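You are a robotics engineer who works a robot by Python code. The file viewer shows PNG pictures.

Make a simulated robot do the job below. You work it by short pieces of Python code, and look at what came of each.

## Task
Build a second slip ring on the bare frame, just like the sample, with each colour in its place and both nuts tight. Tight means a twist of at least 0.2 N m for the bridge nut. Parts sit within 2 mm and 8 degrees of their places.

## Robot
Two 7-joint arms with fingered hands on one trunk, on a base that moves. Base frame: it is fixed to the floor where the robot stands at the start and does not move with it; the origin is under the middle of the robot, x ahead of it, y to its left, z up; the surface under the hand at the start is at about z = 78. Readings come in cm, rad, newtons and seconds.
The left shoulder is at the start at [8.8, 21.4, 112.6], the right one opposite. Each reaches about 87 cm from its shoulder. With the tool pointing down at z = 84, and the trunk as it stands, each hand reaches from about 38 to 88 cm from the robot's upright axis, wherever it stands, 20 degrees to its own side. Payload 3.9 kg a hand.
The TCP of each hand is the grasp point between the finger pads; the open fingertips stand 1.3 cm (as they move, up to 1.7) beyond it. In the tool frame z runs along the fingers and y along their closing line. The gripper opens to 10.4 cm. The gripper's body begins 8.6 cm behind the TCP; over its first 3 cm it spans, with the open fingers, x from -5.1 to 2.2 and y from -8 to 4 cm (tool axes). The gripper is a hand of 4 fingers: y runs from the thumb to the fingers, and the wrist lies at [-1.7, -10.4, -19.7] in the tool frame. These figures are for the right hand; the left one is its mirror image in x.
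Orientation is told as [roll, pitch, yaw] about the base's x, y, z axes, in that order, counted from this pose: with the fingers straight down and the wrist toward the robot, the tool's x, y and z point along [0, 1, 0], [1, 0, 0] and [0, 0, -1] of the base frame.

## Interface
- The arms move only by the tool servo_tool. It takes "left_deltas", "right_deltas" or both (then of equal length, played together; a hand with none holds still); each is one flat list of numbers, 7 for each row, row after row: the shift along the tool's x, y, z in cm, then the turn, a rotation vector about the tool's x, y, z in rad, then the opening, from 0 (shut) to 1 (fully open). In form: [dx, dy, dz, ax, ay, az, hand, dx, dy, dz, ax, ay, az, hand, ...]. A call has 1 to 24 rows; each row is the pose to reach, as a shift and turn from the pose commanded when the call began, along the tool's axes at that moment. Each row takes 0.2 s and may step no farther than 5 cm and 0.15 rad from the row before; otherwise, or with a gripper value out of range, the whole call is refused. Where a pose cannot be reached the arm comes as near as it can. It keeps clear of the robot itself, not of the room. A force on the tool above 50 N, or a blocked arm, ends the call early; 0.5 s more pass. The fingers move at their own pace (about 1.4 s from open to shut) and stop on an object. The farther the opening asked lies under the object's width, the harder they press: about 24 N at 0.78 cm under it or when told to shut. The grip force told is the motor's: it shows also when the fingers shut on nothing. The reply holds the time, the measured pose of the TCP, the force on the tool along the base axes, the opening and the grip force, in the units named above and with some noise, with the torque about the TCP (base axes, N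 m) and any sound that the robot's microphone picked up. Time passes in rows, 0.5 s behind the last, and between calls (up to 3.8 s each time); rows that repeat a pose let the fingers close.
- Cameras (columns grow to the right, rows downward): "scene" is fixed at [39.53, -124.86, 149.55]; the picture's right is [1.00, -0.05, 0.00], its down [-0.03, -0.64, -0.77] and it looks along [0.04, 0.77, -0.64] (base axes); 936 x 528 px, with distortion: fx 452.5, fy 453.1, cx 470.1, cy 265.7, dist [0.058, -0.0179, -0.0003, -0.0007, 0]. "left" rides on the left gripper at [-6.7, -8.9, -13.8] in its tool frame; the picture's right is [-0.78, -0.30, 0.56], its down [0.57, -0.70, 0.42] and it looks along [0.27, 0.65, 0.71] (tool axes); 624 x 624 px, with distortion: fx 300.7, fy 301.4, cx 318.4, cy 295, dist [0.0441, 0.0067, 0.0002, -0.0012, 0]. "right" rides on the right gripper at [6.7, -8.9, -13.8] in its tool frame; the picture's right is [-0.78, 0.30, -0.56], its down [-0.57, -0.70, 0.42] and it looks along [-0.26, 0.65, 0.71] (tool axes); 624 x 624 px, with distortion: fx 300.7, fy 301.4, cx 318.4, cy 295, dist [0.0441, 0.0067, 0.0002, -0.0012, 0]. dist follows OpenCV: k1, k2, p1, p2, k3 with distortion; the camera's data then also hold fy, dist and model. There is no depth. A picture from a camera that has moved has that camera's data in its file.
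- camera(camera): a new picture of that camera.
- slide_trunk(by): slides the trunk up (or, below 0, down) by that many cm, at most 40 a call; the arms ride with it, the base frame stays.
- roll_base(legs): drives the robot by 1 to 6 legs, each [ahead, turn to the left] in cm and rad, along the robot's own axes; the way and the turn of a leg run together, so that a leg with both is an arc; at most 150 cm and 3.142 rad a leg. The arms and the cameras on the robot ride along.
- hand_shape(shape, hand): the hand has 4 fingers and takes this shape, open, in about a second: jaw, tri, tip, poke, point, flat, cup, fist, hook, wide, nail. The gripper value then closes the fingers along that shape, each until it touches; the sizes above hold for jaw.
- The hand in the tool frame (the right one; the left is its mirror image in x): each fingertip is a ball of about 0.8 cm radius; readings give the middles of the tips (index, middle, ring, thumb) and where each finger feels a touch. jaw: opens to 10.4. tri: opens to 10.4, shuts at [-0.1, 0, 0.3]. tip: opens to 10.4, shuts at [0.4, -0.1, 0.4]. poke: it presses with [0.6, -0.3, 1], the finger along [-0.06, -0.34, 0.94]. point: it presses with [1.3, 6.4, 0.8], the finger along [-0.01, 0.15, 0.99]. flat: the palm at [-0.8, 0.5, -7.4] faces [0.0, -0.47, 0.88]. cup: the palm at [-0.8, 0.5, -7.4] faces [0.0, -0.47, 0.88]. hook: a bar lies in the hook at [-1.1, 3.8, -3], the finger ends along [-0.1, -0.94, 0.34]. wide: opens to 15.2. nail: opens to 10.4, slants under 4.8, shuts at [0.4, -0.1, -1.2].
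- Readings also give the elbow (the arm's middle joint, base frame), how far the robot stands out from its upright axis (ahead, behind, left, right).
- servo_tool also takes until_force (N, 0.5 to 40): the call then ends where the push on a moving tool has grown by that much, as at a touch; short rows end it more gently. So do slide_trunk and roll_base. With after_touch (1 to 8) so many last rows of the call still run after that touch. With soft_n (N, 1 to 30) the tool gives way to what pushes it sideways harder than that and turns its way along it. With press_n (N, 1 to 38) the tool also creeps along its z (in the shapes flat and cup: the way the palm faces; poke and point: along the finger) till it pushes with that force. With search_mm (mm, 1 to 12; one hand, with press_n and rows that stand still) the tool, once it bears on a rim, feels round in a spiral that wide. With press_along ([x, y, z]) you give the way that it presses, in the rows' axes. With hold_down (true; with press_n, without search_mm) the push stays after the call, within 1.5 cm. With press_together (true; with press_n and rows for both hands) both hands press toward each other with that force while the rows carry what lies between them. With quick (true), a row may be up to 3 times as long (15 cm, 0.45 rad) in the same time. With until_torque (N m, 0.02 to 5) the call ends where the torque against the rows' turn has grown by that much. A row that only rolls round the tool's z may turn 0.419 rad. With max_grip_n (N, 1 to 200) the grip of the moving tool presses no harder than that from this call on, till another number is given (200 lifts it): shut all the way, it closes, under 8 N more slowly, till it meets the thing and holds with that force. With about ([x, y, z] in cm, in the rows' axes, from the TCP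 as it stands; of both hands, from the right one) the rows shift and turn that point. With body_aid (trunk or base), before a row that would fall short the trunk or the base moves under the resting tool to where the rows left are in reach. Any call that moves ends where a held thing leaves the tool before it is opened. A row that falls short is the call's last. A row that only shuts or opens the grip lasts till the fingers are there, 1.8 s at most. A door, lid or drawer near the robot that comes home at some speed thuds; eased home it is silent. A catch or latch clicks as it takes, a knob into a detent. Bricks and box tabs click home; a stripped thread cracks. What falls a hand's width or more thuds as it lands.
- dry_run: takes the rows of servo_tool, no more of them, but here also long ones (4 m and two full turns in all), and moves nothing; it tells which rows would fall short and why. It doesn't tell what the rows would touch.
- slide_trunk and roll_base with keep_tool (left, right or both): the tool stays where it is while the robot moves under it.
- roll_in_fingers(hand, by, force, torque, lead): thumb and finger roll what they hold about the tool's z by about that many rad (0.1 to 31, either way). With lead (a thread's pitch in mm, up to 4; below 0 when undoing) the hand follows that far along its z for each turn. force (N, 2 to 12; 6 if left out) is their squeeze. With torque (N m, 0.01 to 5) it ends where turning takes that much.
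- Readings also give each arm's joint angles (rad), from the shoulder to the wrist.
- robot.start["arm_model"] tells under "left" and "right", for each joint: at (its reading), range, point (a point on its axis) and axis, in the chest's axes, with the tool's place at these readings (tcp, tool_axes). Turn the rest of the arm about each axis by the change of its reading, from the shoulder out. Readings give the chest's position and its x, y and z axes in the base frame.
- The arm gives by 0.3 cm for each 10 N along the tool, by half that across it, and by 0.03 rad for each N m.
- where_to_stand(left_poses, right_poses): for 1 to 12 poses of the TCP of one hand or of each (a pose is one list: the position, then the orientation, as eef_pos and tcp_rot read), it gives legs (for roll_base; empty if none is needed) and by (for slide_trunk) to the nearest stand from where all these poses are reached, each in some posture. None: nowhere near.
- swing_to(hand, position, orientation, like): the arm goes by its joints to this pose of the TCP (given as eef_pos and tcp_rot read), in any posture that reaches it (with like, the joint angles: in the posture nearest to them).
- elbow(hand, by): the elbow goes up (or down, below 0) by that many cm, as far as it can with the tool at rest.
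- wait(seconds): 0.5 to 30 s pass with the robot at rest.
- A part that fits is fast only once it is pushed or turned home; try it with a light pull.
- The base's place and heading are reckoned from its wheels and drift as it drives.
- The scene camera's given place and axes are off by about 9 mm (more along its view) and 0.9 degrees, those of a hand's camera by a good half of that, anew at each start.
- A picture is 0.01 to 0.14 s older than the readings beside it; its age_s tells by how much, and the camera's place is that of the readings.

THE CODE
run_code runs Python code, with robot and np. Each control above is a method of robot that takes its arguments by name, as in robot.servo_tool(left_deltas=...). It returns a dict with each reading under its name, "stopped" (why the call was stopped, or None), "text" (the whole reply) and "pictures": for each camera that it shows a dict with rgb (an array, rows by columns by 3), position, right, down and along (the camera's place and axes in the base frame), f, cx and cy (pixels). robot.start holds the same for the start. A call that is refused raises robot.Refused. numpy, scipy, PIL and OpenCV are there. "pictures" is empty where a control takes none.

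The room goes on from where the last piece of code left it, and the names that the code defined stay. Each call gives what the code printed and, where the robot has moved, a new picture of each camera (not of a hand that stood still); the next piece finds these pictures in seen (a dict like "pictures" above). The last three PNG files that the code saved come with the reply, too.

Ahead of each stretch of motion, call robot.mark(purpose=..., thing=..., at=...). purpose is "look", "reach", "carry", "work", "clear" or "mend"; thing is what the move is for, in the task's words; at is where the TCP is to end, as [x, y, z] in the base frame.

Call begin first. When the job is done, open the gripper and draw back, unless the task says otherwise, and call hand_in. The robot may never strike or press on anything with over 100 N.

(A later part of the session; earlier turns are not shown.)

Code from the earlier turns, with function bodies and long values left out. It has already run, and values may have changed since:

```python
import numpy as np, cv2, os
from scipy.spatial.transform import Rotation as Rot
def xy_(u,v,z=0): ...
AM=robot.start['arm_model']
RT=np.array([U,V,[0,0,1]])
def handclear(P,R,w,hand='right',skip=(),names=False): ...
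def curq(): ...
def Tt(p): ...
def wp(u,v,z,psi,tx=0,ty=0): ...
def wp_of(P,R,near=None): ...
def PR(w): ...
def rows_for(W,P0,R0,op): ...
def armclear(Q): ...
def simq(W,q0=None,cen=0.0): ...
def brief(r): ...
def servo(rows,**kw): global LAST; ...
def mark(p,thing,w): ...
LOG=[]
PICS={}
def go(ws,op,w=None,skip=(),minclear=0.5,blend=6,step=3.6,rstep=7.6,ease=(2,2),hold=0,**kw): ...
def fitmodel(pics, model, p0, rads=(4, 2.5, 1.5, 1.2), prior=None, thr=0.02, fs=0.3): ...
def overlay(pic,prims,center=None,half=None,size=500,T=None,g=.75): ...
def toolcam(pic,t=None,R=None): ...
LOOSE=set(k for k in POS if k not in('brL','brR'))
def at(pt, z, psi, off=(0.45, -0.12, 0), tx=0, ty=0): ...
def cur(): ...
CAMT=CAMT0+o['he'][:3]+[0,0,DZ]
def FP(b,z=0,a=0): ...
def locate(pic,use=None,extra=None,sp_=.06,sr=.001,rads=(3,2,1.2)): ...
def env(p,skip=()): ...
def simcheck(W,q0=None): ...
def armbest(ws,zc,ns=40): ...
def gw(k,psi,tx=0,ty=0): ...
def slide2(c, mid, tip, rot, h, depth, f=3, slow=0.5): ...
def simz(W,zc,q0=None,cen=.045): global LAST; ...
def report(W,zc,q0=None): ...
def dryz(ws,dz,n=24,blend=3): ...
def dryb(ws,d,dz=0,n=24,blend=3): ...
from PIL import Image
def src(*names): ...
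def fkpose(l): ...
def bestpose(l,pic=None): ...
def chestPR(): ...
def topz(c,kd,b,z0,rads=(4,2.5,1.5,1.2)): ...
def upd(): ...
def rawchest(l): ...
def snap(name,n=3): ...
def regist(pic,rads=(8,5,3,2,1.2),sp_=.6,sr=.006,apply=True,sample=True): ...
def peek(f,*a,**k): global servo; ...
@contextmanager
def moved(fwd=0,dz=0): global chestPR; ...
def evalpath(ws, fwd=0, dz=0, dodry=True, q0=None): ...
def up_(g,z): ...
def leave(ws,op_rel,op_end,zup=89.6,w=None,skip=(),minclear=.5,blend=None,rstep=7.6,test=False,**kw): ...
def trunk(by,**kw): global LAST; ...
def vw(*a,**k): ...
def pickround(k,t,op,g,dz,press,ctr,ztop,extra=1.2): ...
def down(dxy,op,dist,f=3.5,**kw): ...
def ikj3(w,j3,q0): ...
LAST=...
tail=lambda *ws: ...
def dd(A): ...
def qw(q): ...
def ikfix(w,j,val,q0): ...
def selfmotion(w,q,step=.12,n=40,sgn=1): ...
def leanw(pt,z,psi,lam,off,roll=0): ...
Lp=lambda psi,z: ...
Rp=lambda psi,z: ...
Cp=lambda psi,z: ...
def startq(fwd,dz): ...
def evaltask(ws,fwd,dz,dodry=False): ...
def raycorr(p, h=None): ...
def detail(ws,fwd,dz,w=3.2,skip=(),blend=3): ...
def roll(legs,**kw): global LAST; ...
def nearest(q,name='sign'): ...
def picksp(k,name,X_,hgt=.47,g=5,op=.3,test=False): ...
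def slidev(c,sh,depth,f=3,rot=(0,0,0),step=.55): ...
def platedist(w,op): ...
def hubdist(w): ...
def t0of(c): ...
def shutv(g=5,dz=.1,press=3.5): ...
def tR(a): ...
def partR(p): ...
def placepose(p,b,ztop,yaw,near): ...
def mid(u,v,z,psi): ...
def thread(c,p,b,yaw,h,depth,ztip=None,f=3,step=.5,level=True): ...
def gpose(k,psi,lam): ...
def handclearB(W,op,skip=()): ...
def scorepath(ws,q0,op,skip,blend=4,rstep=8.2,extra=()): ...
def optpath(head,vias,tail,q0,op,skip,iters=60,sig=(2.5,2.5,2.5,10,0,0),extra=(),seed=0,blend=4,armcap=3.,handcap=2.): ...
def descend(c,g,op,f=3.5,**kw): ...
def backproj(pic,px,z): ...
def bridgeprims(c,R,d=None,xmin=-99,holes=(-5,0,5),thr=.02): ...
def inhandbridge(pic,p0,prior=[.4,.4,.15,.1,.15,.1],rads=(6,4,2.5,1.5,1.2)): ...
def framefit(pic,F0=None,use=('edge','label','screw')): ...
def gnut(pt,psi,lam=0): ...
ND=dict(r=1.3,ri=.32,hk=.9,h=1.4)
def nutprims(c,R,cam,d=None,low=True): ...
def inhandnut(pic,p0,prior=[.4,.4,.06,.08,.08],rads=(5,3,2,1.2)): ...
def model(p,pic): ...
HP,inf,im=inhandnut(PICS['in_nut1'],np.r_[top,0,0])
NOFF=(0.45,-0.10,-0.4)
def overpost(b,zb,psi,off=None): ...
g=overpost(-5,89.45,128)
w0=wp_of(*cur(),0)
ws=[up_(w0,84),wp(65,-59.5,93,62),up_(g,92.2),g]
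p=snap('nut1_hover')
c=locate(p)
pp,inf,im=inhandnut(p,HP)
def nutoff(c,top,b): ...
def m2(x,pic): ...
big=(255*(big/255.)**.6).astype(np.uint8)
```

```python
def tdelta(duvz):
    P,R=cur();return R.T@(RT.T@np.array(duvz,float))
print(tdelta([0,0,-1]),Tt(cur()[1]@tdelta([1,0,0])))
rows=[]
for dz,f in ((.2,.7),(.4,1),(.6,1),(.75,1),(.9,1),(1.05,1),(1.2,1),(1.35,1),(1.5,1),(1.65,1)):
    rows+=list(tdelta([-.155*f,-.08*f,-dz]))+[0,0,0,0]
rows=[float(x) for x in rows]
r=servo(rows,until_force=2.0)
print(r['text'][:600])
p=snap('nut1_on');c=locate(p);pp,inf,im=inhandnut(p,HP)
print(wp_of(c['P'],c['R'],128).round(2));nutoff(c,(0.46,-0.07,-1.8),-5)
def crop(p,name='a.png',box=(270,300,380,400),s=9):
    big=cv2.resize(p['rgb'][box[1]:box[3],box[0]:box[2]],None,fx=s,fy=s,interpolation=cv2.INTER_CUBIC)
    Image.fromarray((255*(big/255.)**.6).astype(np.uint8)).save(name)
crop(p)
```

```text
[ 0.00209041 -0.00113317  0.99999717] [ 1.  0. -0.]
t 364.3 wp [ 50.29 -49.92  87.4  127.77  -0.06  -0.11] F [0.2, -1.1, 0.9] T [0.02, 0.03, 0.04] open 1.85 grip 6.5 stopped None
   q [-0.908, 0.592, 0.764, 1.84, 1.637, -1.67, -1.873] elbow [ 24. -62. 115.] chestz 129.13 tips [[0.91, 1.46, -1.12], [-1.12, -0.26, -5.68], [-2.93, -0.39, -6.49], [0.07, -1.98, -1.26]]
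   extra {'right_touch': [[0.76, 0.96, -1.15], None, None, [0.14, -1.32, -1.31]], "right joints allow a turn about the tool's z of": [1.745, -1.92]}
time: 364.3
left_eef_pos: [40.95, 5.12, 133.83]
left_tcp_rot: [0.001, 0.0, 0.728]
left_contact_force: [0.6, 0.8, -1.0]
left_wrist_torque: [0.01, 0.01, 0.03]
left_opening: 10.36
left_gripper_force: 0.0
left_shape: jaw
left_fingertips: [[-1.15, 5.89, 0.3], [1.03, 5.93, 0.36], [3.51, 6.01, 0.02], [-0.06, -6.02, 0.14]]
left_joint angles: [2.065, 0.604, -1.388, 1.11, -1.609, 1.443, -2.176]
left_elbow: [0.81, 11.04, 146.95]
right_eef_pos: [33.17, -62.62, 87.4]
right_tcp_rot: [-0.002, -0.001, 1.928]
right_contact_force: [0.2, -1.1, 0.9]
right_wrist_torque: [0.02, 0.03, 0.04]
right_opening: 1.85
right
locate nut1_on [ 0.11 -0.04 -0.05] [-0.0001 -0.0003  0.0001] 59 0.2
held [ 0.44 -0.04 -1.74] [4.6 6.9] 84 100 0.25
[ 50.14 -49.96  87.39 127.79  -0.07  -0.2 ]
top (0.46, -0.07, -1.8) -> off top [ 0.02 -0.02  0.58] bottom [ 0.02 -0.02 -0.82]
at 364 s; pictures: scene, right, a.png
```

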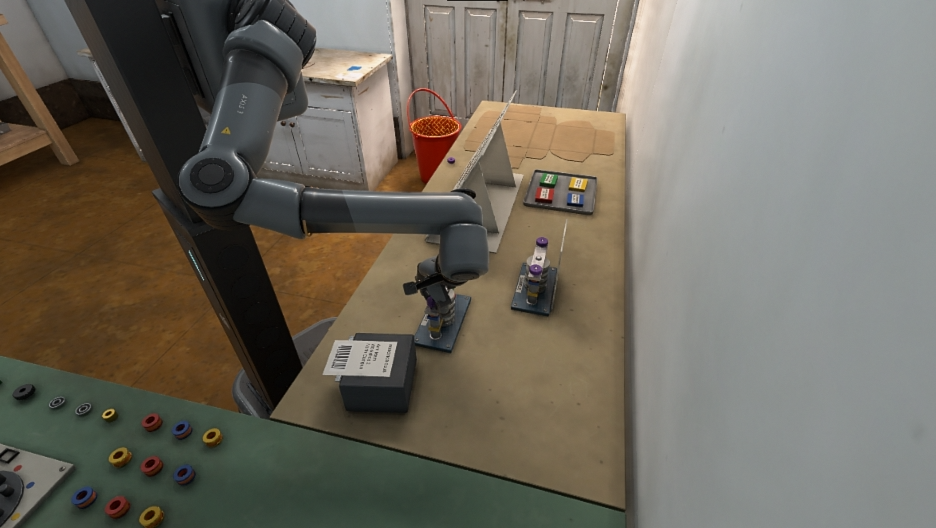

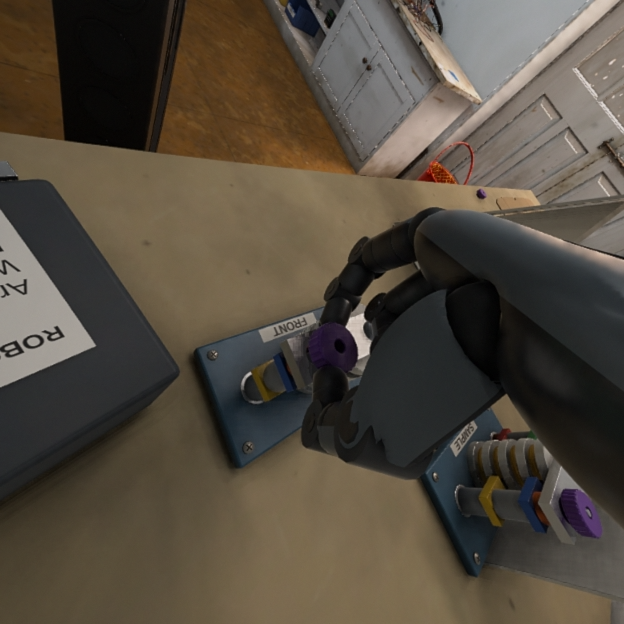

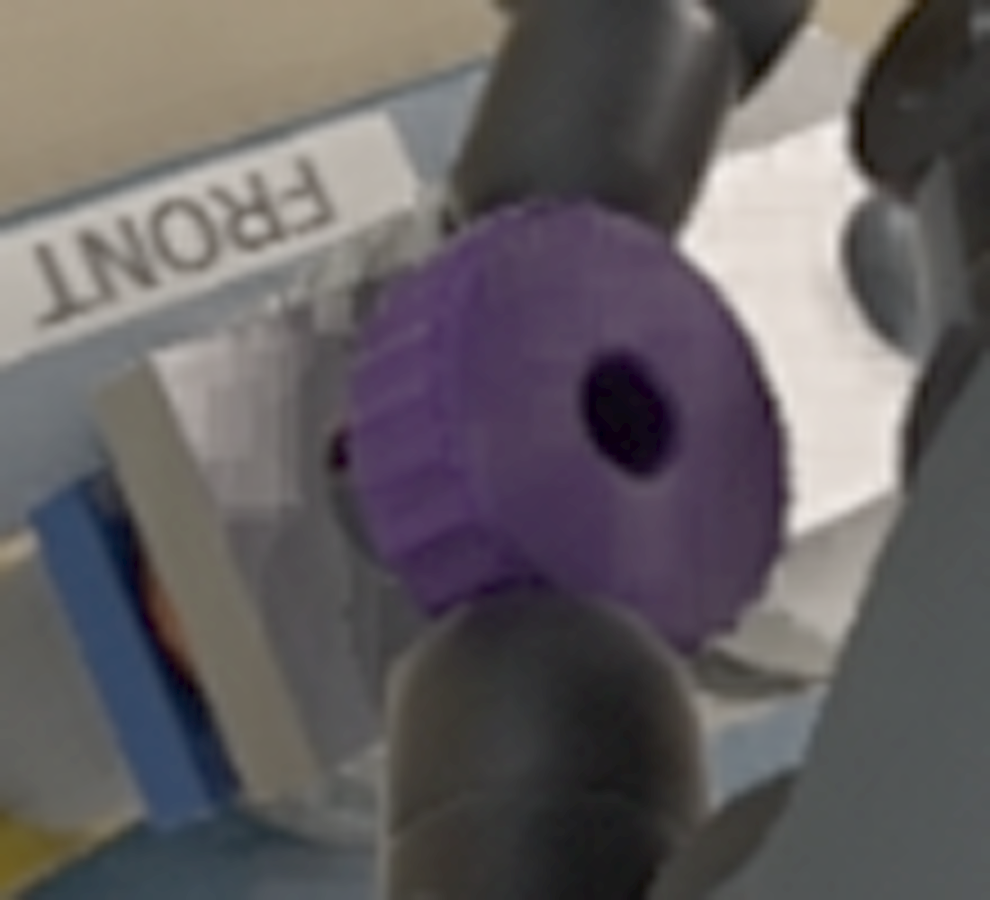

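```python
rows=[]
for dz in (.1,.2,.3,.4,.5,.6,.7,.8):
    rows+=list(tdelta([0,0,-dz]))+[0,0,0,0]
rows=[float(x) for x in rows]
r=servo(rows,until_force=1.8)
p=snap('nut1_on2');c=locate(p);pp,inf,im=inhandnut(p,HP)
print(wp_of(c['P'],c['R'],128).round(2));nutoff(c,(0.46,-0.07,-1.8),-5)
for nm in ('nut1_on','nut1_on2'):
    x,inf=fitmodel([toolcam(PICS[nm])],m2,np.array([.45,-.1,0,.335,1.27]),rads=(4,2.5,1.5,1.2),prior=np.array([.3,.3,.1,.1,.1]))
    print(nm,x.round(3),inf['n'],inf['rms'])
crop(p)
```

```text
t 365.6 wp [ 50.07 -49.83  87.   127.77  -0.06  -0.11] F [-2.1, 1.4, -0.6] T [0.01, -0.02, -0.02] open 1.85 grip 6.8 stopped stopped in row 4 (right hand): the force on the tool changed by as much as was asked; the commanded pose now lies on the row's line, as far along as the tool got
   q [-0.908, 0.59, 0.759, 1.836, 1.634, -1.667, -1.876] elbow [ 24. -62. 115.] chestz 129.13 tips [[0.98, 1.5, -1.21], [-1.12, -0.26, -5.68], [-2.93, -0.39, -6.49], [-0.01, -1.93, -1.33]]
   extra {'right_touch': [[0.66, 0.98, -1.22], None, None, [0.3, -1.25, -1.32]], "right joints allow a turn about the tool's z of": [1.745, -1.92], 'stopped in row 4 (right hand)': "the force on the tool changed by as much as was asked; the commanded pose now lies on the row's line, as far along as the tool got"}
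locate nut1_on2 [ 0.19 -0.01 -0.02] [-0.0001 -0.0004  0.0001] 52 0.19
held [ 0.44 -0.08 -1.73] [3.  5.4] 92 100 0.24
[ 50.06 -49.94  87.14 127.74  -0.07  -0.15]
top (0.46, -0.07, -1.8) -> off top [-0.06 -0.    0.33] bottom [-0.06  0.   -1.07]
nut1_on [ 0.436 -0.051  0.     0.351  1.29 ] 68 0.23547646080658097
nut1_on2 [ 0.467 -0.119  0.     0.339  1.26 ] 76 0.2419111601234546
at 366 s; pictures: scene, a.png
```

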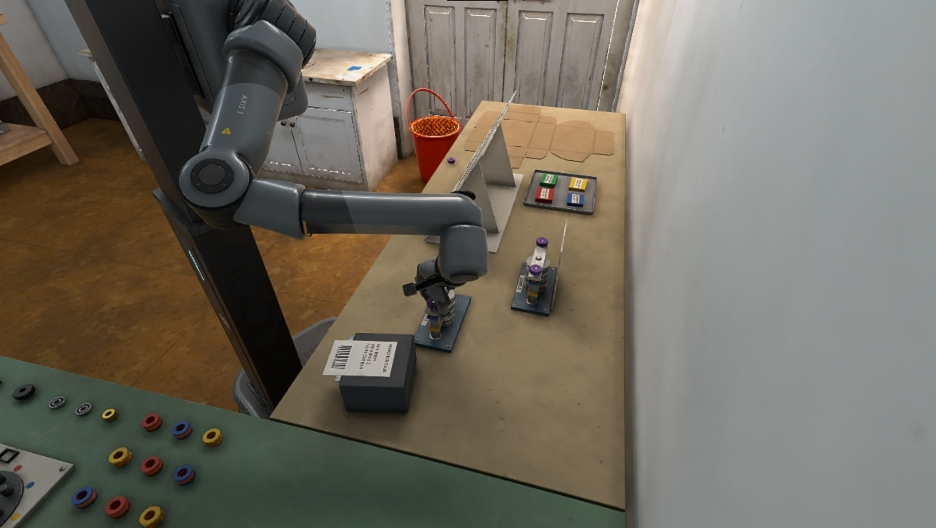

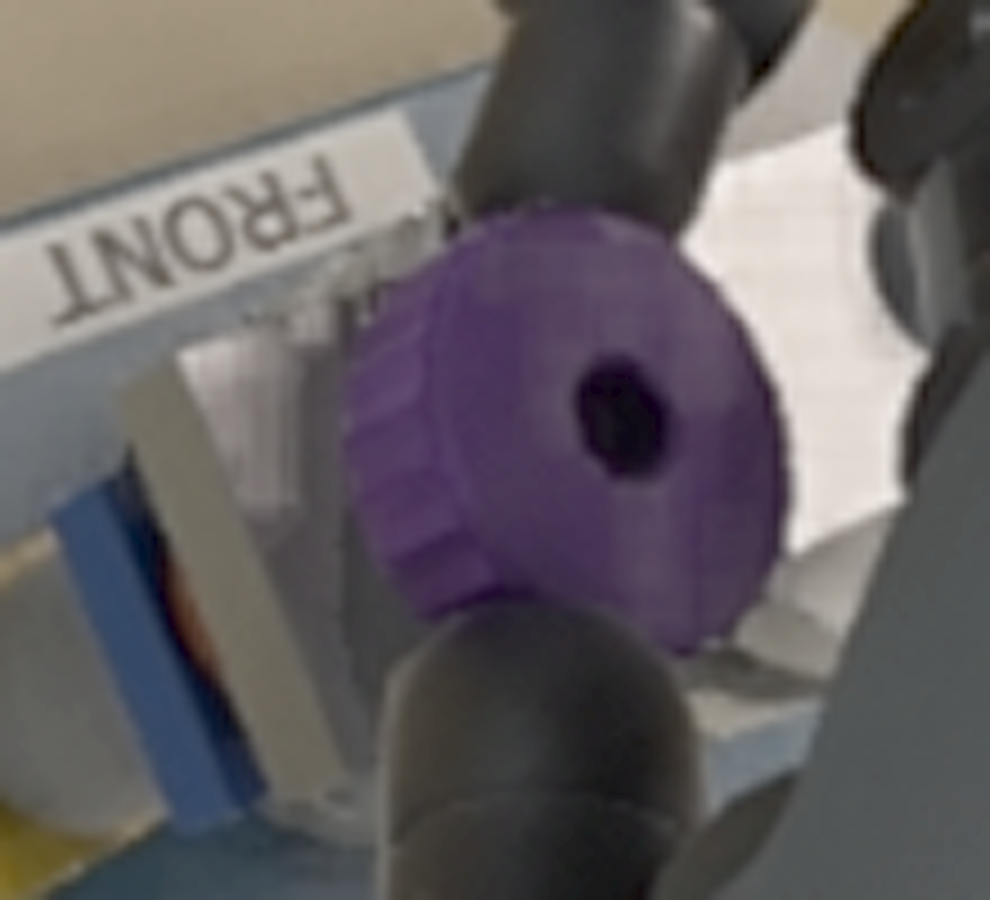

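```python
def rollf(**kw):
    global LAST
    r=robot.roll_in_fingers(hand='right',**kw);LAST=r;LOG.append({k:v for k,v in r.items() if k!='pictures'});brief(r);return r
def nutz(c,b,z0,ov='b.png'):
    def mdl(x,q): return nutprims(xy_(*(FP(b,0)[:2]+x[:2]),x[2]),np.eye(3),c['position'])
    x,inf=fitmodel([c],mdl,np.array([0,0,z0]),rads=(4,2.5,1.5,1.2),prior=np.array([.03,.03,1.]))
    print('nut top',x.round(3),inf['n'],inf['of'],round(inf['rms'],2))
    Image.fromarray(overlay(c,mdl(x,c),size=600,T=inf['T'][0])).save(ov);return x
x0=nutz(c,-5,88.9)
w=wp_of(*cur(),128);w[2]=86.8
mark('work','screw the first nut down on the right post',w)
r=rollf(by=6.28,lead=1.0,torque=0.28)
p=snap('nut1_r1');c=locate(p);print(wp_of(c['P'],c['R'],128).round(2));x1=nutz(c,-5,88.8);crop(p)
```

```text
nut top [-0.032 -0.015 88.906] 73 100 0.25
t 397.6 wp [ 49.84 -50.08  86.99  67.49  -0.46   0.4 ] F [-0.6, 0.4, -1.0] T [-0.01, 0.03, 0.0] open 2.74 grip 0.1 stopped None
   q [-1.0, 0.192, 0.862, 2.073, 1.457, -1.213, -1.127] elbow [ 13. -59. 113.] chestz 129.09 tips [[0.88, 2.07, -1.24], [-1.07, -0.39, -4.55], [-2.97, -0.69, -5.51], [0.1, -2.3, -1.32]]
   extra {'left_mean force': [0.2, 0.0, 0.16], 'right_mean force': [0.29, -0.25, 0.01], 'fingers rolled': 6.283, 'strokes': 4}
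locate nut1_r1 [ 0.09 -0.12 -0.05] [0.0002 0.0002 0.    ] 146 0.26
[ 49.68 -50.34  87.08  67.41  -0.48   0.37]
nut top [ 0.024  0.029 88.732] 80 100 0.29
at 398 s; pictures: scene, right, b.png, a.png
```

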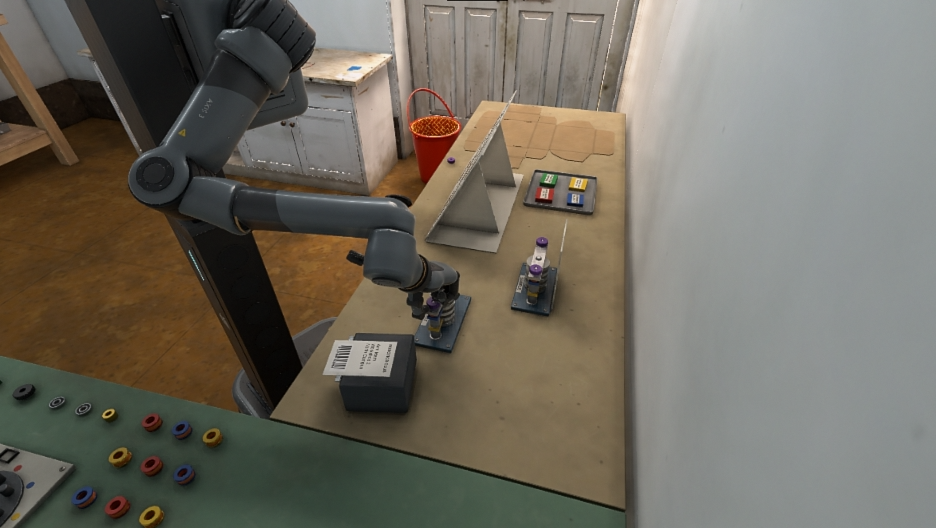

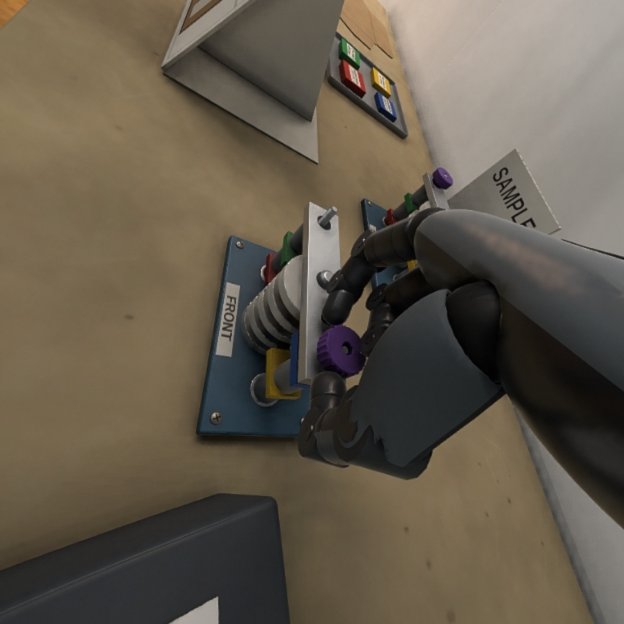

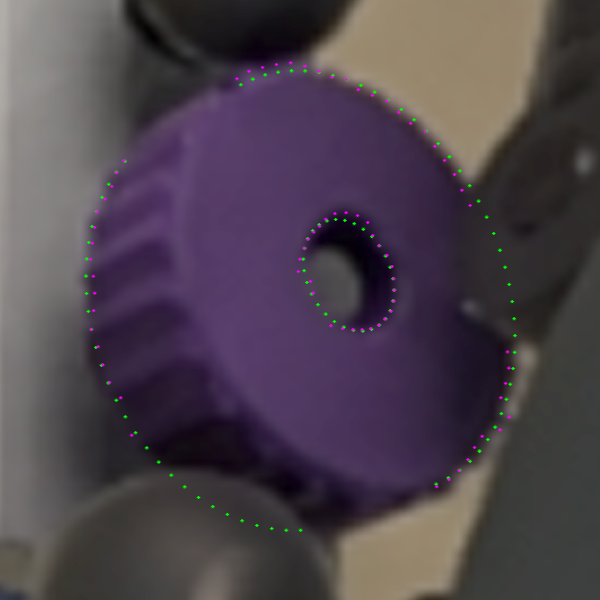

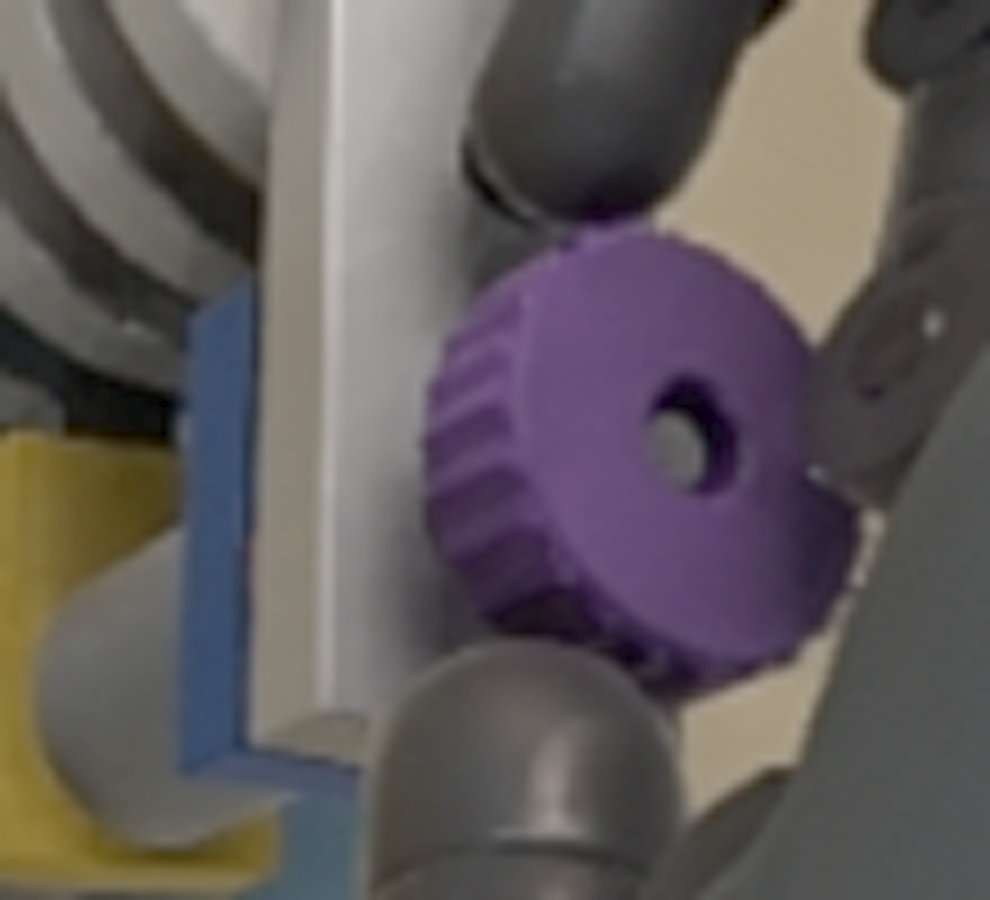

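```python
print(r['text'][-700:])
X=xy_(*FP(-5,0)[:2],88.73);print('nut top in tool',((X-c['P'])@c['R']).round(2))
pp,inf,im=inhandnut(p,[-.1,0,-1.65,0,0])
for psi0,psi1 in ((67,230),(67,25)):
    W=np.array([overpost(-5,87.3,x) for x in np.linspace(psi0,psi1,17)])
    Q,ok=simq(W,None,.045);cl,nm,sc,el=armclear(Q)
    for w_,q_,o_,c_,n_,s_ in zip(W,Q,ok,cl,nm,sc): print(round(w_[3]),q_.round(2),o_,round(c_,1),n_,round(s_,1),handclear(*PR(w_),3.2,names=True))
```

```text
07, -0.008, 0.876]
right_contact_force: [-0.6, 0.4, -1.0]
right_mean force: [0.29, -0.25, 0.01]
right_wrist_torque: [-0.01, 0.03, 0.0]
right_opening: 2.74
right_gripper_force: 0.1
right_shape: nail
right_fingertips: [[0.88, 2.07, -1.24], [-1.07, -0.39, -4.55], [-2.97, -0.69, -5.51], [0.1, -2.3, -1.32]]
right_joint angles: [-1.0, 0.192, 0.862, 2.073, 1.457, -1.213, -1.127]
right_elbow: [-5.56, -60.14, 113.38]
trunk travel left (down, up): [-74.4, 19.6]
robot x, y, heading: [-9.53, -28.37, 0.725]
stands out: [67.8, 26.1, 29.9, 61.8]
chest position: [-9.29, -28.45, 129.09]
chest axes: [[0.7471, 0.6647, -0.0001], [-0.6647, 0.7471, 0.0001], [0.0002, -0.0001, 1.0]]
fingers rolled: 6.283
strokes: 4
nut top in tool [-0.08  0.12 -1.65]
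held [-0.1   0.17 -1.65] [2.4 2.5] 83 100 0.25
67 [-0.97  0.21  0.86  2.05  1.44 -1.21 -1.12] True 15.1 printer 6.0 (np.float64(0.3), 'frame')
77 [-0.96  0.28  0.86  1.99  1.51 -1.3  -1.26] True 15.1 printer 7.0 (np.float64(0.0), 'frame')
87 [-0.94  0.35  0.86  1.94  1.56 -1.39 -1.4 ] True 15.1 printer 8.0 (np.float64(0.1), 'frame')
98 [-0.93  0.41  0.84  1.9   1.59 -1.47 -1.53] True 15.3 printer 8.9 (np.float64(0.4), 'frame')
108 [-0.91  0.47  0.82  1.86  1.61 -1.55 -1.65] True 15.6 printer 9.8 (np.float64(1.0), 'frame')
118 [-0.89  0.53  0.79  1.83  1.61 -1.62 -1.77] True 15.7 frame 10.5 (np.float64(1.0), 'frame')
128 [-0.88  0.59  0.76  1.81  1.61 -1.68 -1.89] True 15.7 frame 11.2 (np.float64(1.0), 'frame')
138 [-0.87  0.64  0.72  1.8   1.6  -1.74 -2.  ] True 15.7 frame 11.9 (np.float64(1.0), 'frame')
148 [-0.86  0.69  0.67  1.8   1.58 -1.78 -2.11] True 15.7 frame 12.4 (np.float64(1.0), 'frame')
159 [-0.86  0.74  0.62  1.81  1.55 -1.81 -2.23] True 15.7 frame 12.9 (np.float64(1.0), 'frame')
169 [-0.86  0.79  0.57  1.83  1.52 -1.84 -2.34] True 15.7 frame 13.4 (np.float64(1.0), 'frame')
179 [-0.87  0.83  0.52  1.86  1.48 -1.85 -2.45] True 15.5 card 13.8 (np.float64(1.0), 'frame')
189 [-0.89  0.88  0.47  1.9   1.43 -1.85 -2.56] True 14.8 card 14.1 (np.float64(1.0), 'frame')
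199 [-0.91  0.92  0.43  1.94  1.37 -1.84 -2.67] True 14.6 card 14.5 (np.float64(1.0), 'frame')
210 [-0.93  0.97  0.38  1.99  1.31 -1.82 -2.78] True 14.5 sign 14.8 (np.float64(1.0), 'frame')
220 [-0.97  1.01  0.34  2.04  1.24 -1.79 -2.88] True 13.5 sign 15.0 (np.float64(1.0), 'frame')
230 [-1.01  1.07  0.3   2.09  1.17 -1.74 -2.97] True 13.0 sign 15.3 (np.float64(1.0), 'frame')
67 [-0.97  0.21  0.86  2.05  1.44 -1.21 -1.12] True 15.1 printer 6.0 (np.float64(0.3), 'frame')
64 [-0.97  0.19  0.86  2.06  1.41 -1.2  -1.08] True 15.1 printer 5.7 (np.float64(0.4), 'frame')
62 [-0.97  0.16  0.87  2.08  1.38 -1.18 -1.04] True 15.1 printer 5.4 (np.float64(0.5), 'frame')
59 [-0.96  0.14  0.87  2.09  1.35 -1.17 -1.  ] True 15.1 printer 5.1 (np.float64(0.7), 'frame')
56 [-0.96  0.12  0.87  2.1   1.32 -1.15 -0.96] True 15.1 printer 4.7 (np.float64(0.8), 'frame')
54 [-0.96  0.09  0.87  2.12  1.29 -1.14 -0.92] True 15.1 printer 4.4 (np.float64(1.0), 'frame')
51 [-0.95  0.07  0.87  2.13  1.26 -1.13 -0.88] True 15.1 printer 4.1 (np.float64(1.0), 'frame')
49 [-0.94  0.04  0.87  2.15  1.22 -1.12 -0.84] True 15.1 printer 3.8 (np.float64(1.0), 'frame')
46 [-0.94  0.02  0.87  2.16  1.18 -1.1  -0.8 ] True 15.1 printer 3.5 (np.float64(1.0), 'frame')
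43 [-0.93 -0.    0.87  2.17  1.14 -1.09 -0.76] True 15.1 printer 2.9 (np.float64(1.0), 'frame')
41 [-0.92 -0.03  0.87  2.18  1.11 -1.08 -0.72] True 15.1 printer 2.2 (np.float64(1.0), 'frame')
38 [-0.91 -0.05  0.87  2.2   1.06 -1.08 -0.67] True 15.1 printer 1.5 (np.float64(1.0), 'frame')
36 [-0.9  -0.08  0.87  2.21  1.02 -1.07 -0.63] True 15.1 printer 0.8 (np.float64(1.0), 'frame')
33 [-0.89 -0.1   0.87  2.22  0.98 -1.06 -0.59] True 15.1 printer 0.2 (np.float64(1.0), 'frame')
30 [-0.88 -0.12  0.87  2.23  0.93 -1.05 -0.55] True 15.1 printer -0.5 (np.float64(1.0), 'frame')
28 [-0.87 -0.15  0.87  2.24  0.89 -1.05 -0.51] True 15.1 printer -1.2 (np.float64(1.0), 'frame')
25 [-0.85 -0.17  0.87  2.25  0.84 -1.04 -0.46] True 15.1 printer -1.8 (np.float64(1.0), 'frame')
at 398 s; pictures: none, as the robot has not moved
```

```python
PC=np.array([0.47,-0.11,0.])   # pinch centre in the tool frame
def axisw(b,z,psi,duv=(0,0)):
    return at(FP(b)+np.r_[duv,0],z,psi,tuple(PC))
def prof(n,a=2,b=2):
    v=np.array([min(1,(i+1)/(a+1),(n-i)/(b+1)) for i in range(n)]);return np.cumsum(v)/v.sum()
def about_rows(W,P0,R0,ops):
    rows=[];A0=P0+R0@PC;ops=np.broadcast_to(ops,(len(W),))
    for w_,o in zip(W,ops):
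        P,R=PR(w_);rows+=list(R0.T@(P+R@PC-A0))+list(Rot.from_matrix(R0.T@R).as_rotvec())+[o]
    return [float(x) for x in rows]
w0=wp_of(c['P'],c['R'],67);print(w0.round(2),axisw(-5,87.08,67).round(2))
s=prof(13,2,2);psis=w0[3]+(208-w0[3])*s;print(np.diff(np.r_[w0[3],psis]).round(1))
W=[]
for i,ps in enumerate(psis):
    z=87.12 if ps<115 else 87.12-.12*(ps-115)/93
    W.append(axisw(-5,z,ps))
W=np.array(W);W[0]=.5*(W[0]+np.r_[w0[:3],W[0][3],w0[4:]])
rows=about_rows(W,c['P'],c['R'],0.33)
print(np.array(rows).reshape(-1,7).round(3))
print(robot.dry_run(right_deltas=rows_for(W,c['P'],c['R'],.33))['text'][:200],simcheck(W))
try:
    r=servo(rows,about=[float(x) for x in PC])
    p=snap('nut1_s2');c=locate(p);print(wp_of(c['P'],c['R'],208).round(2));pp,inf,im=inhandnut(p,[.47,-.1,-1.72,0,0]);Image.fromarray(im).save('a.png')
except robot.Refused as e: print('refused',e)
```

```text
[ 49.68 -50.34  87.08  67.41  -0.48   0.37] [ 50.28 -50.36  87.08  67.     0.     0.  ]
[ 4.3  8.5 12.8 12.8 12.8 12.8 12.8 12.8 12.8 12.8 12.8  8.5  4.3]
[[-0.284  0.091 -0.021  0.005 -0.003 -0.074  0.33 ]
 [-0.559  0.216 -0.041  0.009 -0.005 -0.223  0.33 ]
 [-0.559  0.216 -0.041  0.01  -0.004 -0.446  0.33 ]
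 [-0.559  0.216 -0.041  0.01  -0.003 -0.669  0.33 ]
 [-0.559  0.216 -0.037  0.011 -0.002 -0.892  0.33 ]
 [-0.559  0.216 -0.02   0.011 -0.001 -1.115  0.33 ]
 [-0.559  0.216 -0.004  0.011  0.    -1.338  0.33 ]
 [-0.559  0.216  0.013  0.012  0.001 -1.561  0.33 ]
 [-0.559  0.216  0.029  0.012  0.003 -1.785  0.33 ]
 [-0.559  0.216  0.046  0.012  0.004 -2.008  0.33 ]
 [-0.559  0.216  0.062  0.012  0.006 -2.231  0.33 ]
 [-0.56   0.216  0.073  0.012  0.007 -2.379  0.33 ]
 [-0.56   0.215  0.079  0.012  0.007 -2.454  0.33 ]]
every row is in reach
right fingertips at the last pose, as now bent (base frame): [[30.6, -63.5, 88.1], [32.7, -61.1, 91.5], [32.6, -59.2, 92.4], [34.8, -61.8, 88.2]] (14.7, 'card', True, array([-0.93,  0.96,  0.39,  1.98,  1.32, -1.82, -2.76]))
t 400.7 wp [  49.41  -49.84   86.9  -152.06   -0.23   -0.17] F [0.8, 0.1, 0.3] T [-0.03, -0.04, -0.04] open 3.35 grip 0.0 stopped None
   q [-0.951, 0.974, 0.393, 2.0, 1.342, -1.813, -2.745] elbow [ 32. -62. 121.] chestz 129.07 tips [[0.96, 2.4, -1.11], [-1.07, -0.39, -4.55], [-3.05, -0.72, -5.35], [0.0, -2.59, -1.24]]
   extra {"right joints allow a turn about the tool's z of": [3.142, -0.524]}
locate nut1_s2 [ 0.15  0.11 -0.11] [-0.0002  0.0001 -0.0001] 116 0.17
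[ 49.45 -49.76  86.94 207.9   -0.19  -0.09]
held [ 0.61  0.03 -1.76] [2.7 2.8] 100 100 0.26
at 401 s; pictures: scene, right, a.png
```

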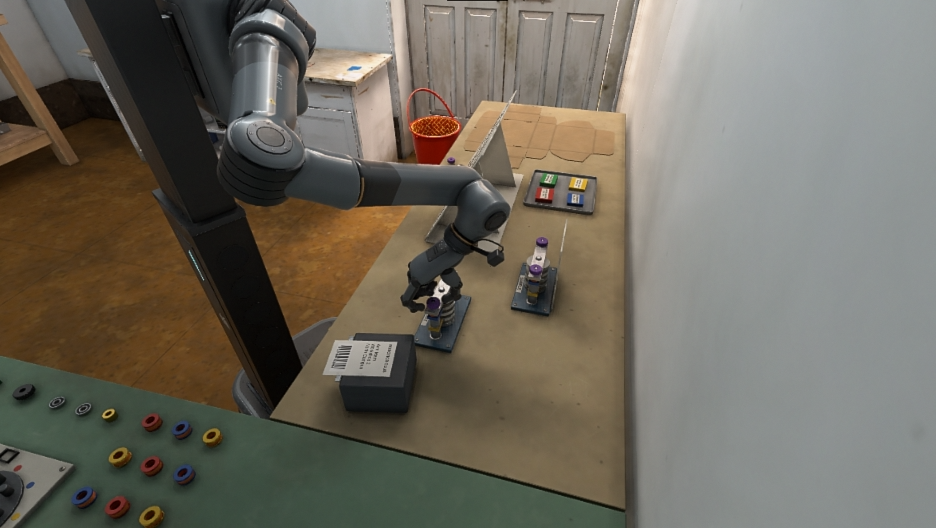

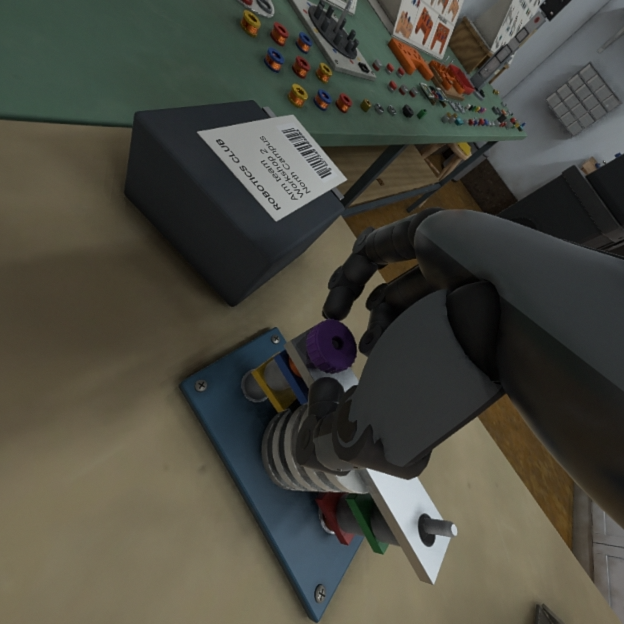

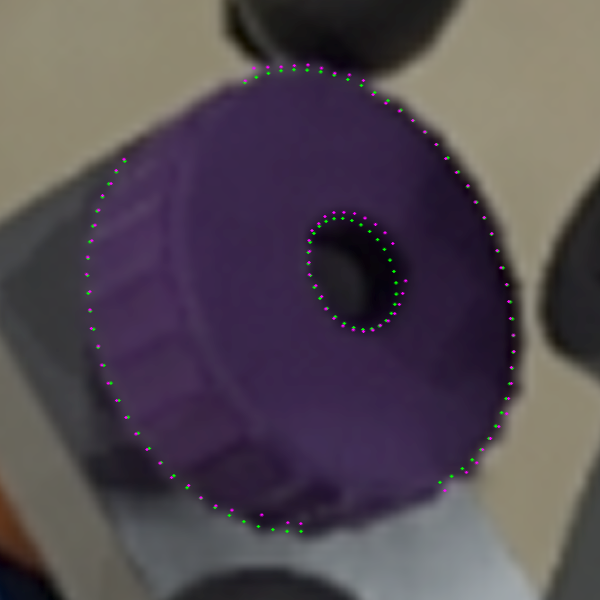

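```python
print(nutz(c,-5,88.73))
def pinch_err(c,b): return (Tt(c['P']+c['R']@PC)-FP(b))[:2]
e=pinch_err(c,-5);print('pinch err',e.round(2))
def stroke_rows(c,b,psi0,psi1,z0,z1,drift=(0,0),rate=8.2,pre=True,op0=.28):
    n=int(np.ceil(abs(psi1-psi0)/rate))+1;s=prof(n,1,1)
    W=[axisw(b,z0,psi0)]*2 if pre else [];ops=[op0,0] if pre else []
    for f in s: W.append(axisw(b,z0+(z1-z0)*f,psi0+(psi1-psi0)*f,np.array(drift)*f));ops.append(0)
    return about_rows(np.array(W),c['P'],c['R'],ops),np.array(W)
# going back to psi 67 would undo the error e that came up on the way here
rows,W=stroke_rows(c,-5,207.9,100,86.98,86.94,drift=e*(108/141.))
print(np.array(rows).reshape(-1,7).round(3)[[0,1,2,3,-2,-1]],len(W))
r=servo(rows,about=[float(x) for x in PC],max_grip_n=10,until_torque=0.1)
p=snap('nut1_s2e');c=locate(p);print(wp_of(c['P'],c['R'],150).round(2),pinch_err(c,-5).round(2));x1=nutz(c,-5,88.7);crop(p)
```

```text
nut top [-0.021 -0.048 88.778] 98 100 0.3
[-0.02065912 -0.0478422  88.77807323]
pinch err [-0.03  0.16]
[[ 0.153  0.044 -0.042  0.003  0.002 -0.     0.28 ]
 [ 0.153  0.044 -0.042  0.003  0.002 -0.     0.   ]
 [ 0.148  0.043 -0.04   0.003  0.001  0.067  0.   ]
 [ 0.14   0.04  -0.037  0.003  0.001  0.202  0.   ]
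 [ 0.04   0.011 -0.003  0.004 -0.002  1.816  0.   ]
 [ 0.036  0.01  -0.002  0.004 -0.002  1.883  0.   ]] 17
t 405.1 wp [ 50.27 -50.03  87.   100.1   -0.11  -0.23] F [-2.9, -0.3, -0.7] T [0.02, -0.06, 0.03] open 1.85 grip 10.2 stopped None
   q [-0.927, 0.408, 0.85, 1.911, 1.592, -1.496, -1.552] elbow [ 19. -61. 114.] chestz 128.93 tips [[0.89, 1.52, -1.26], [-1.13, -0.16, -5.82], [-3.03, -0.51, -6.41], [-0.04, -1.86, -1.34]]
   extra {'right_touch': [[0.69, 0.94, -1.21], None, None, [0.19, -1.34, -1.39]], "right joints allow a turn about the tool's z of": [1.222, -2.443]}
locate nut1_s2e [ 0.15 -0.08 -0.06] [ 0.0001 -0.0002 -0.    ] 87 0.18
[ 50.24 -50.14  87.04  99.98  -0.13  -0.25] [-0.01 -0.06]
nut top [-0.023  0.004 88.745] 84 100 0.29
at 405 s; pictures: scene, right, b.png, a.png
```

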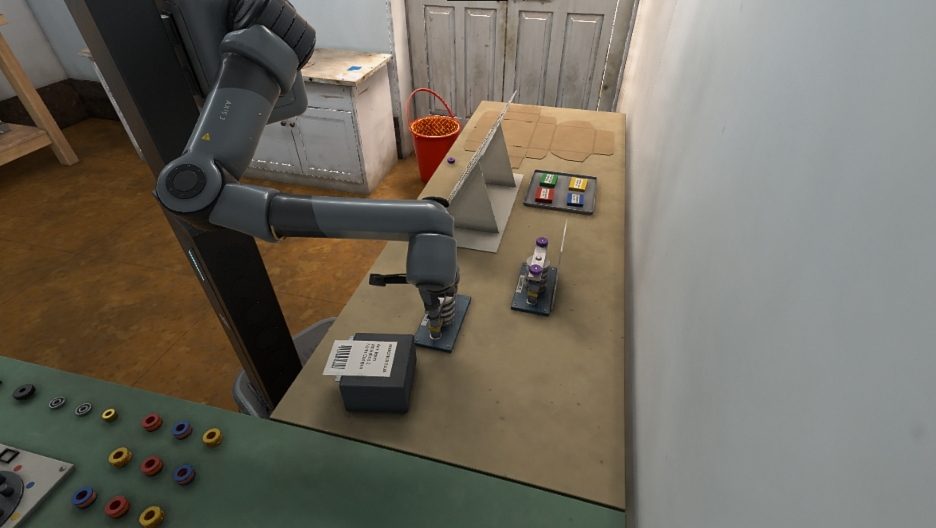

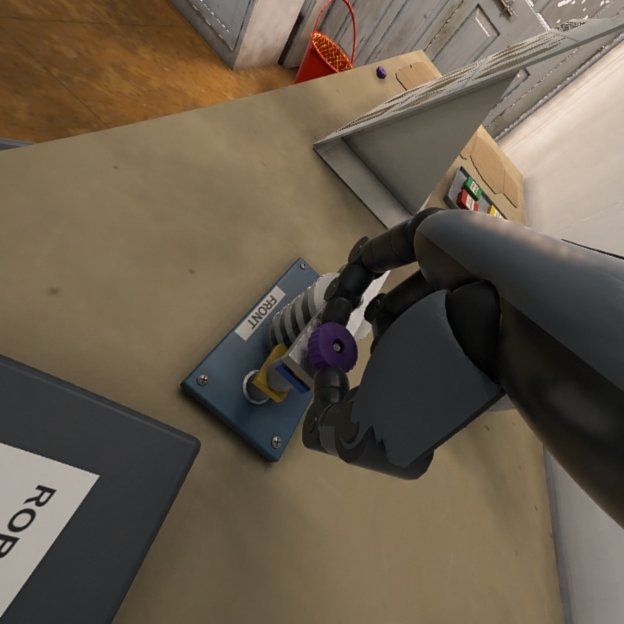

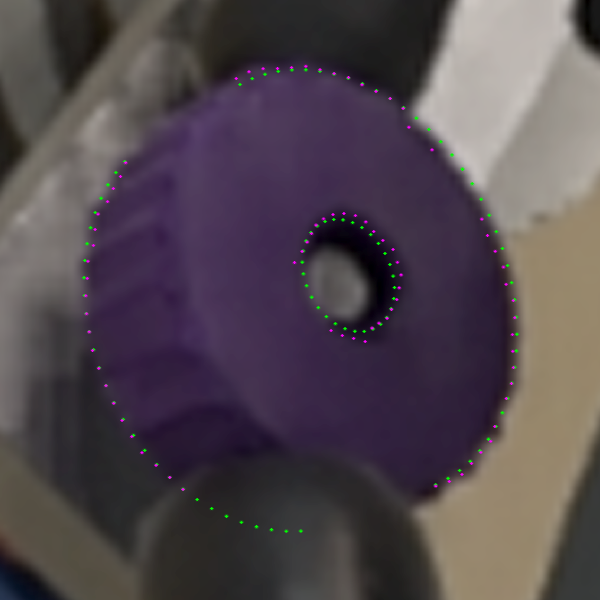

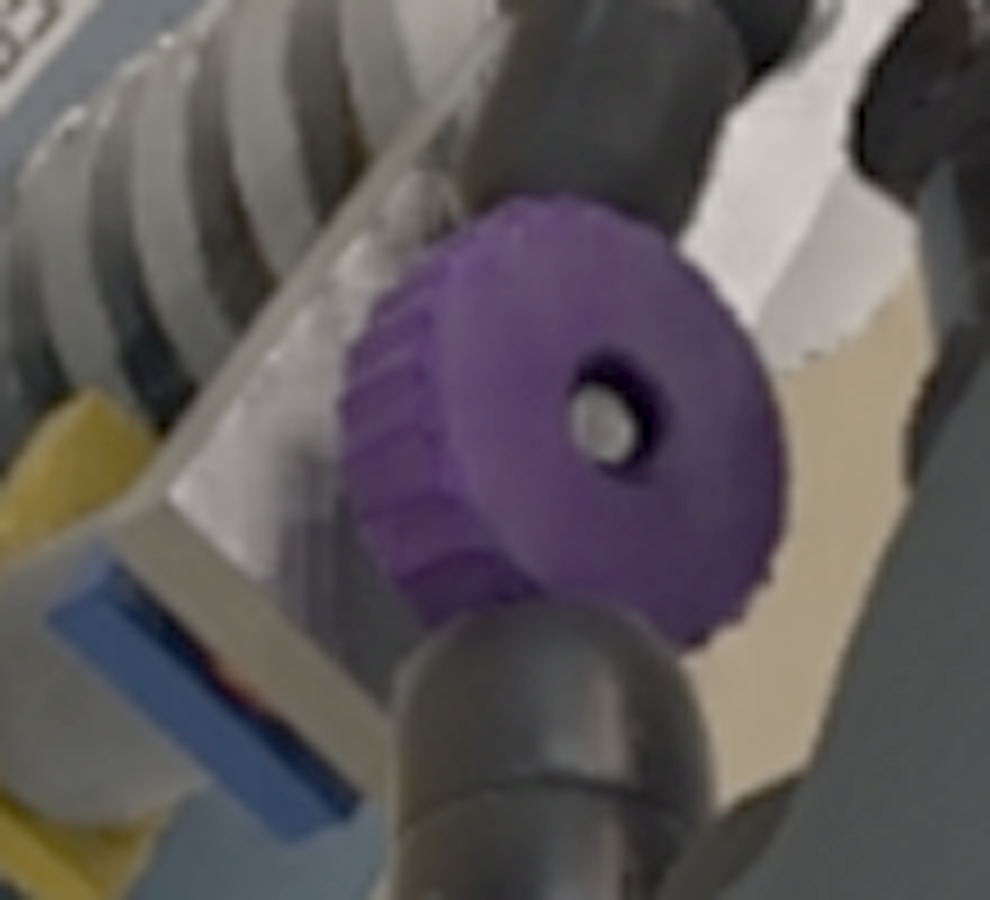

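```python
def back(c,b,psi1,z1,drift=(0,0),op=.32,rate=13.5):
    w0=wp_of(c['P'],c['R'],150);n=int(np.ceil(abs(psi1-w0[3])/rate))+2;s=prof(n,2,2)
    W=[w0]+[axisw(b,w0[2]+(z1-w0[2])*f,w0[3]+(psi1-w0[3])*f,np.array(drift)*f) for f in s]
    rows=about_rows(np.array(W),c['P'],c['R'],op);rows[:6]=[0.]*6
    t=robot.dry_run(right_deltas=rows_for(np.array(W),c['P'],c['R'],op))['text'];assert t.startswith('every'),t
    return servo(rows,about=[float(x) for x in PC])
def state(name,b,z,ov='b.png'):
    p=snap(name);c=locate(p);w=wp_of(c['P'],c['R'],150);print('   true',w.round(2),'pinch err',pinch_err(c,b).round(2));x=nutz(c,b,z,ov);return p,c,w,x
zn=88.745
for k in range(3,7):
    r=back(c,-5,212,zn-1.76,drift=(0.02,-0.12))
    p,c,w,x=state('nut1_s%d'%k,-5,zn)
    assert np.abs(pinch_err(c,-5)).max()<.35
    rows,W=stroke_rows(c,-5,w[3],97,zn-1.76,zn-1.80,drift=(-.02,.14))
    r=servo(rows,about=[float(x) for x in PC],max_grip_n=10,until_torque=0.1)
    p,c,w,x=state('nut1_s%de'%k,-5,zn);zn=max(88.58,zn-.037)
    if r['stopped'] or np.linalg.norm(r['right_contact_force'])>7 or abs(r['right_wrist_torque'][2])>.09: break
crop(p)
```

```text
t 408.7 wp [  49.54  -49.83   86.91 -147.42   -0.06    0.11] F [-0.8, 0.4, -0.1] T [-0.01, -0.01, 0.01] open 3.34 grip 0.0 stopped None
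   q [-0.963, 0.988, 0.375, 2.023, 1.306, -1.805, -2.793] elbow [ 32. -62. 122.] chestz 128.98 tips [[0.85, 2.27, -1.21], [-1.1, -0.36, -4.58], [-3.03, -0.79, -5.38], [-0.04, -2.6, -1.3]]
   extra {"right joints allow a turn about the tool's z of": [3.316, -0.524]}
locate nut1_s3 [ 0.13  0.05 -0.17] [-0.0003  0.0003 -0.0002] 97 0.16
   true [ 49.44 -49.84  86.86 212.5   -0.06   0.04] pinch err [-0.01  0.1 ]
nut top [-0.01  -0.023 88.744] 94 100 0.28
t 414.0 wp [ 50.35 -50.17  86.93  96.94  -0.17  -0.06] F [-1.7, 1.2, -0.2] T [0.02, 0.02, 0.07] open 1.96 grip 6.5 stopped None
   q [-0.911, 0.372, 0.873, 1.922, 1.564, -1.501, -1.513] elbow [ 18. -60. 113.] chestz 129.0 tips [[0.91, 1.58, -1.14], [-1.12, -0.23, -5.61], [-3.01, -0.53, -6.37], [-0.02, -1.94, -1.3]]
   extra {'right_touch': [[0.84, 1.11, -1.11], None, None, [0.05, -1.32, -1.33]], "right joints allow a turn about the tool's z of": [1.222, -2.443]}
locate nut1_s3e [ 0.12 -0.01 -0.03] [ 0.0003 -0.      0.0001] 102 0.17
   true [ 50.26 -50.2   87.07  96.88  -0.11  -0.08] pinch err [ 0.   -0.09]
nut top [-0.015  0.01  88.716] 84 100 0.27
t 417.6 wp [  49.59  -49.84   86.85 -147.88   -0.23    0.4 ] F [0.8, -0.2, 0.3] T [0.0, -0.03, 0.03] open 3.34 grip 0.0 stopped None
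   q [-0.948, 0.972, 0.374, 2.016, 1.29, -1.822, -2.789] elbow [ 32. -62. 121.] chestz 129.15 tips [[0.91, 2.41, -1.16], [-1.09, -0.28, -4.57], [-2.99, -0.72, -5.37], [0.0, -2.54, -1.23]]
   extra {"right joints allow a turn about the tool's z of": [3.142, -0.524]}
locate nut1_s4 [ 0.07 -0.02 -0.1 ] [-0.0006  0.0005 -0.0004] 121 0.18
   true [ 49.49 -49.94  86.87 212.06  -0.24   0.41] pinch err [ 0.03 -0.  ]
nut top [-0.079 -0.011 88.585] 91 100 0.28
t 421.9 wp [ 50.27 -49.95  86.83  96.83  -0.46   0.  ] F [-1.4, -0.4, -0.1] T [-0.01, -0.01, 0.04] open 1.85 grip 9.9 stopped None
   q [-0.922, 0.382, 0.86, 1.916, 1.581, -1.484, -1.515] elbow [ 18. -60. 113.] chestz 128.99 tips [[0.9, 1.5, -1.26], [-1.15, -0.22, -5.74], [-3.01, -0.47, -6.36], [0.03, -1.82, -1.26]]
   extra {'right_touch': [[0.69, 1.03, -1.17], None, None, [0.08, -1.27, -1.28]], "right joints allow a turn about the tool's z of": [1.222, -2.443]}
locate nut1_s4e [ 0.2  -0.1  -0.07] [ 0.0002 -0.0004 -0.    ] 96 0.17
   true [ 50.25 -50.13  86.88  96.76  -0.47   0.02] pinch err [-0.   -0.02]
nut top [-0.02  -0.003 88.69 ] 92 100 0.28
t 425.6 wp [  49.54  -49.91   86.83 -147.71   -0.17    0.11] F [-0.5, -0.3, 1.1] T [-0.01, -0.02, 0.01] open 3.33 grip 0.0 stopped None
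   q [-0.958, 0.984, 0.374, 2.019, 1.302, -1.808, -2.791] elbow [ 32. -62. 122.] chestz 129.21 tips [[0.85, 2.38, -1.23], [-1.11, -0.37, -4.66], [-3.01, -0.77, -5.38], [0.07, -2.64, -1.26]]
   extra {"right joints allow a turn about the tool's z of": [3.142, -0.524]}
locate nut1_s5 [ 0.06  0.1  -0.07] [-0.0001  0.0003  0.0001] 110 0.17
   true [ 49.43 -49.82  86.93 212.27  -0.11   0.08] pinch err [-0.03  0.11]
nut top [-0.031 -0.025 88.656] 98 100 0.27
t 430.2 wp [ 50.34 -50.03  86.84  96.6    0.11   0.06] F [-1.1, -0.2, 1.5] T [-0.01, -0.01, 0.0] open 1.93 grip 10.3 stopped None
   q [-0.925, 0.386, 0.852, 1.92, 1.573, -1.473, -1.506] elbow [ 19. -61. 114.] chestz 129.2 tips [[0.88, 1.55, -1.26], [-1.1, -0.24, -5.72], [-3.02, -0.46, -6.36], [0.03, -1.93, -1.31]]
   extra {'right_touch': [[0.72, 1.04, -1.14], None, None, [0.28, -1.38, -1.29]], "right joints allow a turn about the tool's z of": [1.222, -2.443]}
locate nut1_s5e [ 0.14 -0.1  -0.05] [ 0.0002 -0.0001  0.0002] 94 0.18
   true [ 50.26 -50.14  86.87  96.55   0.08   0.07] pinch err [ 0.   -0.03]
nut top [-0.003  0.015 88.62 ] 95 100 0.29
t 433.9 wp [  49.6   -49.91   86.79 -147.65    0.11   -0.17] F [0.0, -0.4, -0.5] T [-0.02, -0.01, 0.01] open 3.39 grip 0.0 stopped None
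   q [-0.96, 0.983, 0.374, 2.018, 1.302, -1.803, -2.796] elbow [ 32. -62. 121.] chestz 129.23 tips [[0.9, 2.36, -1.18], [-1.13, -0.34, -4.59], [-2.95, -0.7, -5.36], [0.03, -2.62, -1.29]]
   extra {"right joints allow a turn about the tool's z of": [3.142, -0.524]}
locate nut1_s6 [ 0.09  0.08 -0.06] [-0.0002  0.0002  0.0001] 120 0.17
   true [ 49.48 -49.88  86.86 212.31   0.11  -0.15] pinch err [0.02 0.05]
nut top [-0.057 -0.022 88.573] 98 100 0.27
t 438.5 wp [ 50.16 -49.97  86.87  97.17   0.17   0.  ] F [-1.0, -0.7, 0.0] T [0.02, -0.02, 0.04] open 1.88 grip 10.0 stopped None
   q [-0.935, 0.394, 0.846, 1.922, 1.581, -1.466, -1.513] elbow [ 19. -61. 114.] chestz 129.03 tips [[0.91, 1.53, -1.22], [-1.14, -0.32, -5.64], [-3.08, -0.53, -6.42], [0.01, -1.88, -1.36]]
   extra {'right_touch': [[0.78, 0.96, -1.18], None, None, [0.12, -1.33, -1.34]], "right joints allow a turn about the tool's z of": [1.222, -2.443]}
locate nut1_s6e [ 0.22 -0.12 -0.09] [ 0.0001 -0.0005 -0.    ] 95 0.19
   true [ 50.24 -50.15  86.85  97.08   0.17  -0.04] pinch err [-0.02 -0.04]
nut top [-0.021  0.023 88.608] 90 100 0.28
at 438 s; pictures: scene, b.png, a.png
```

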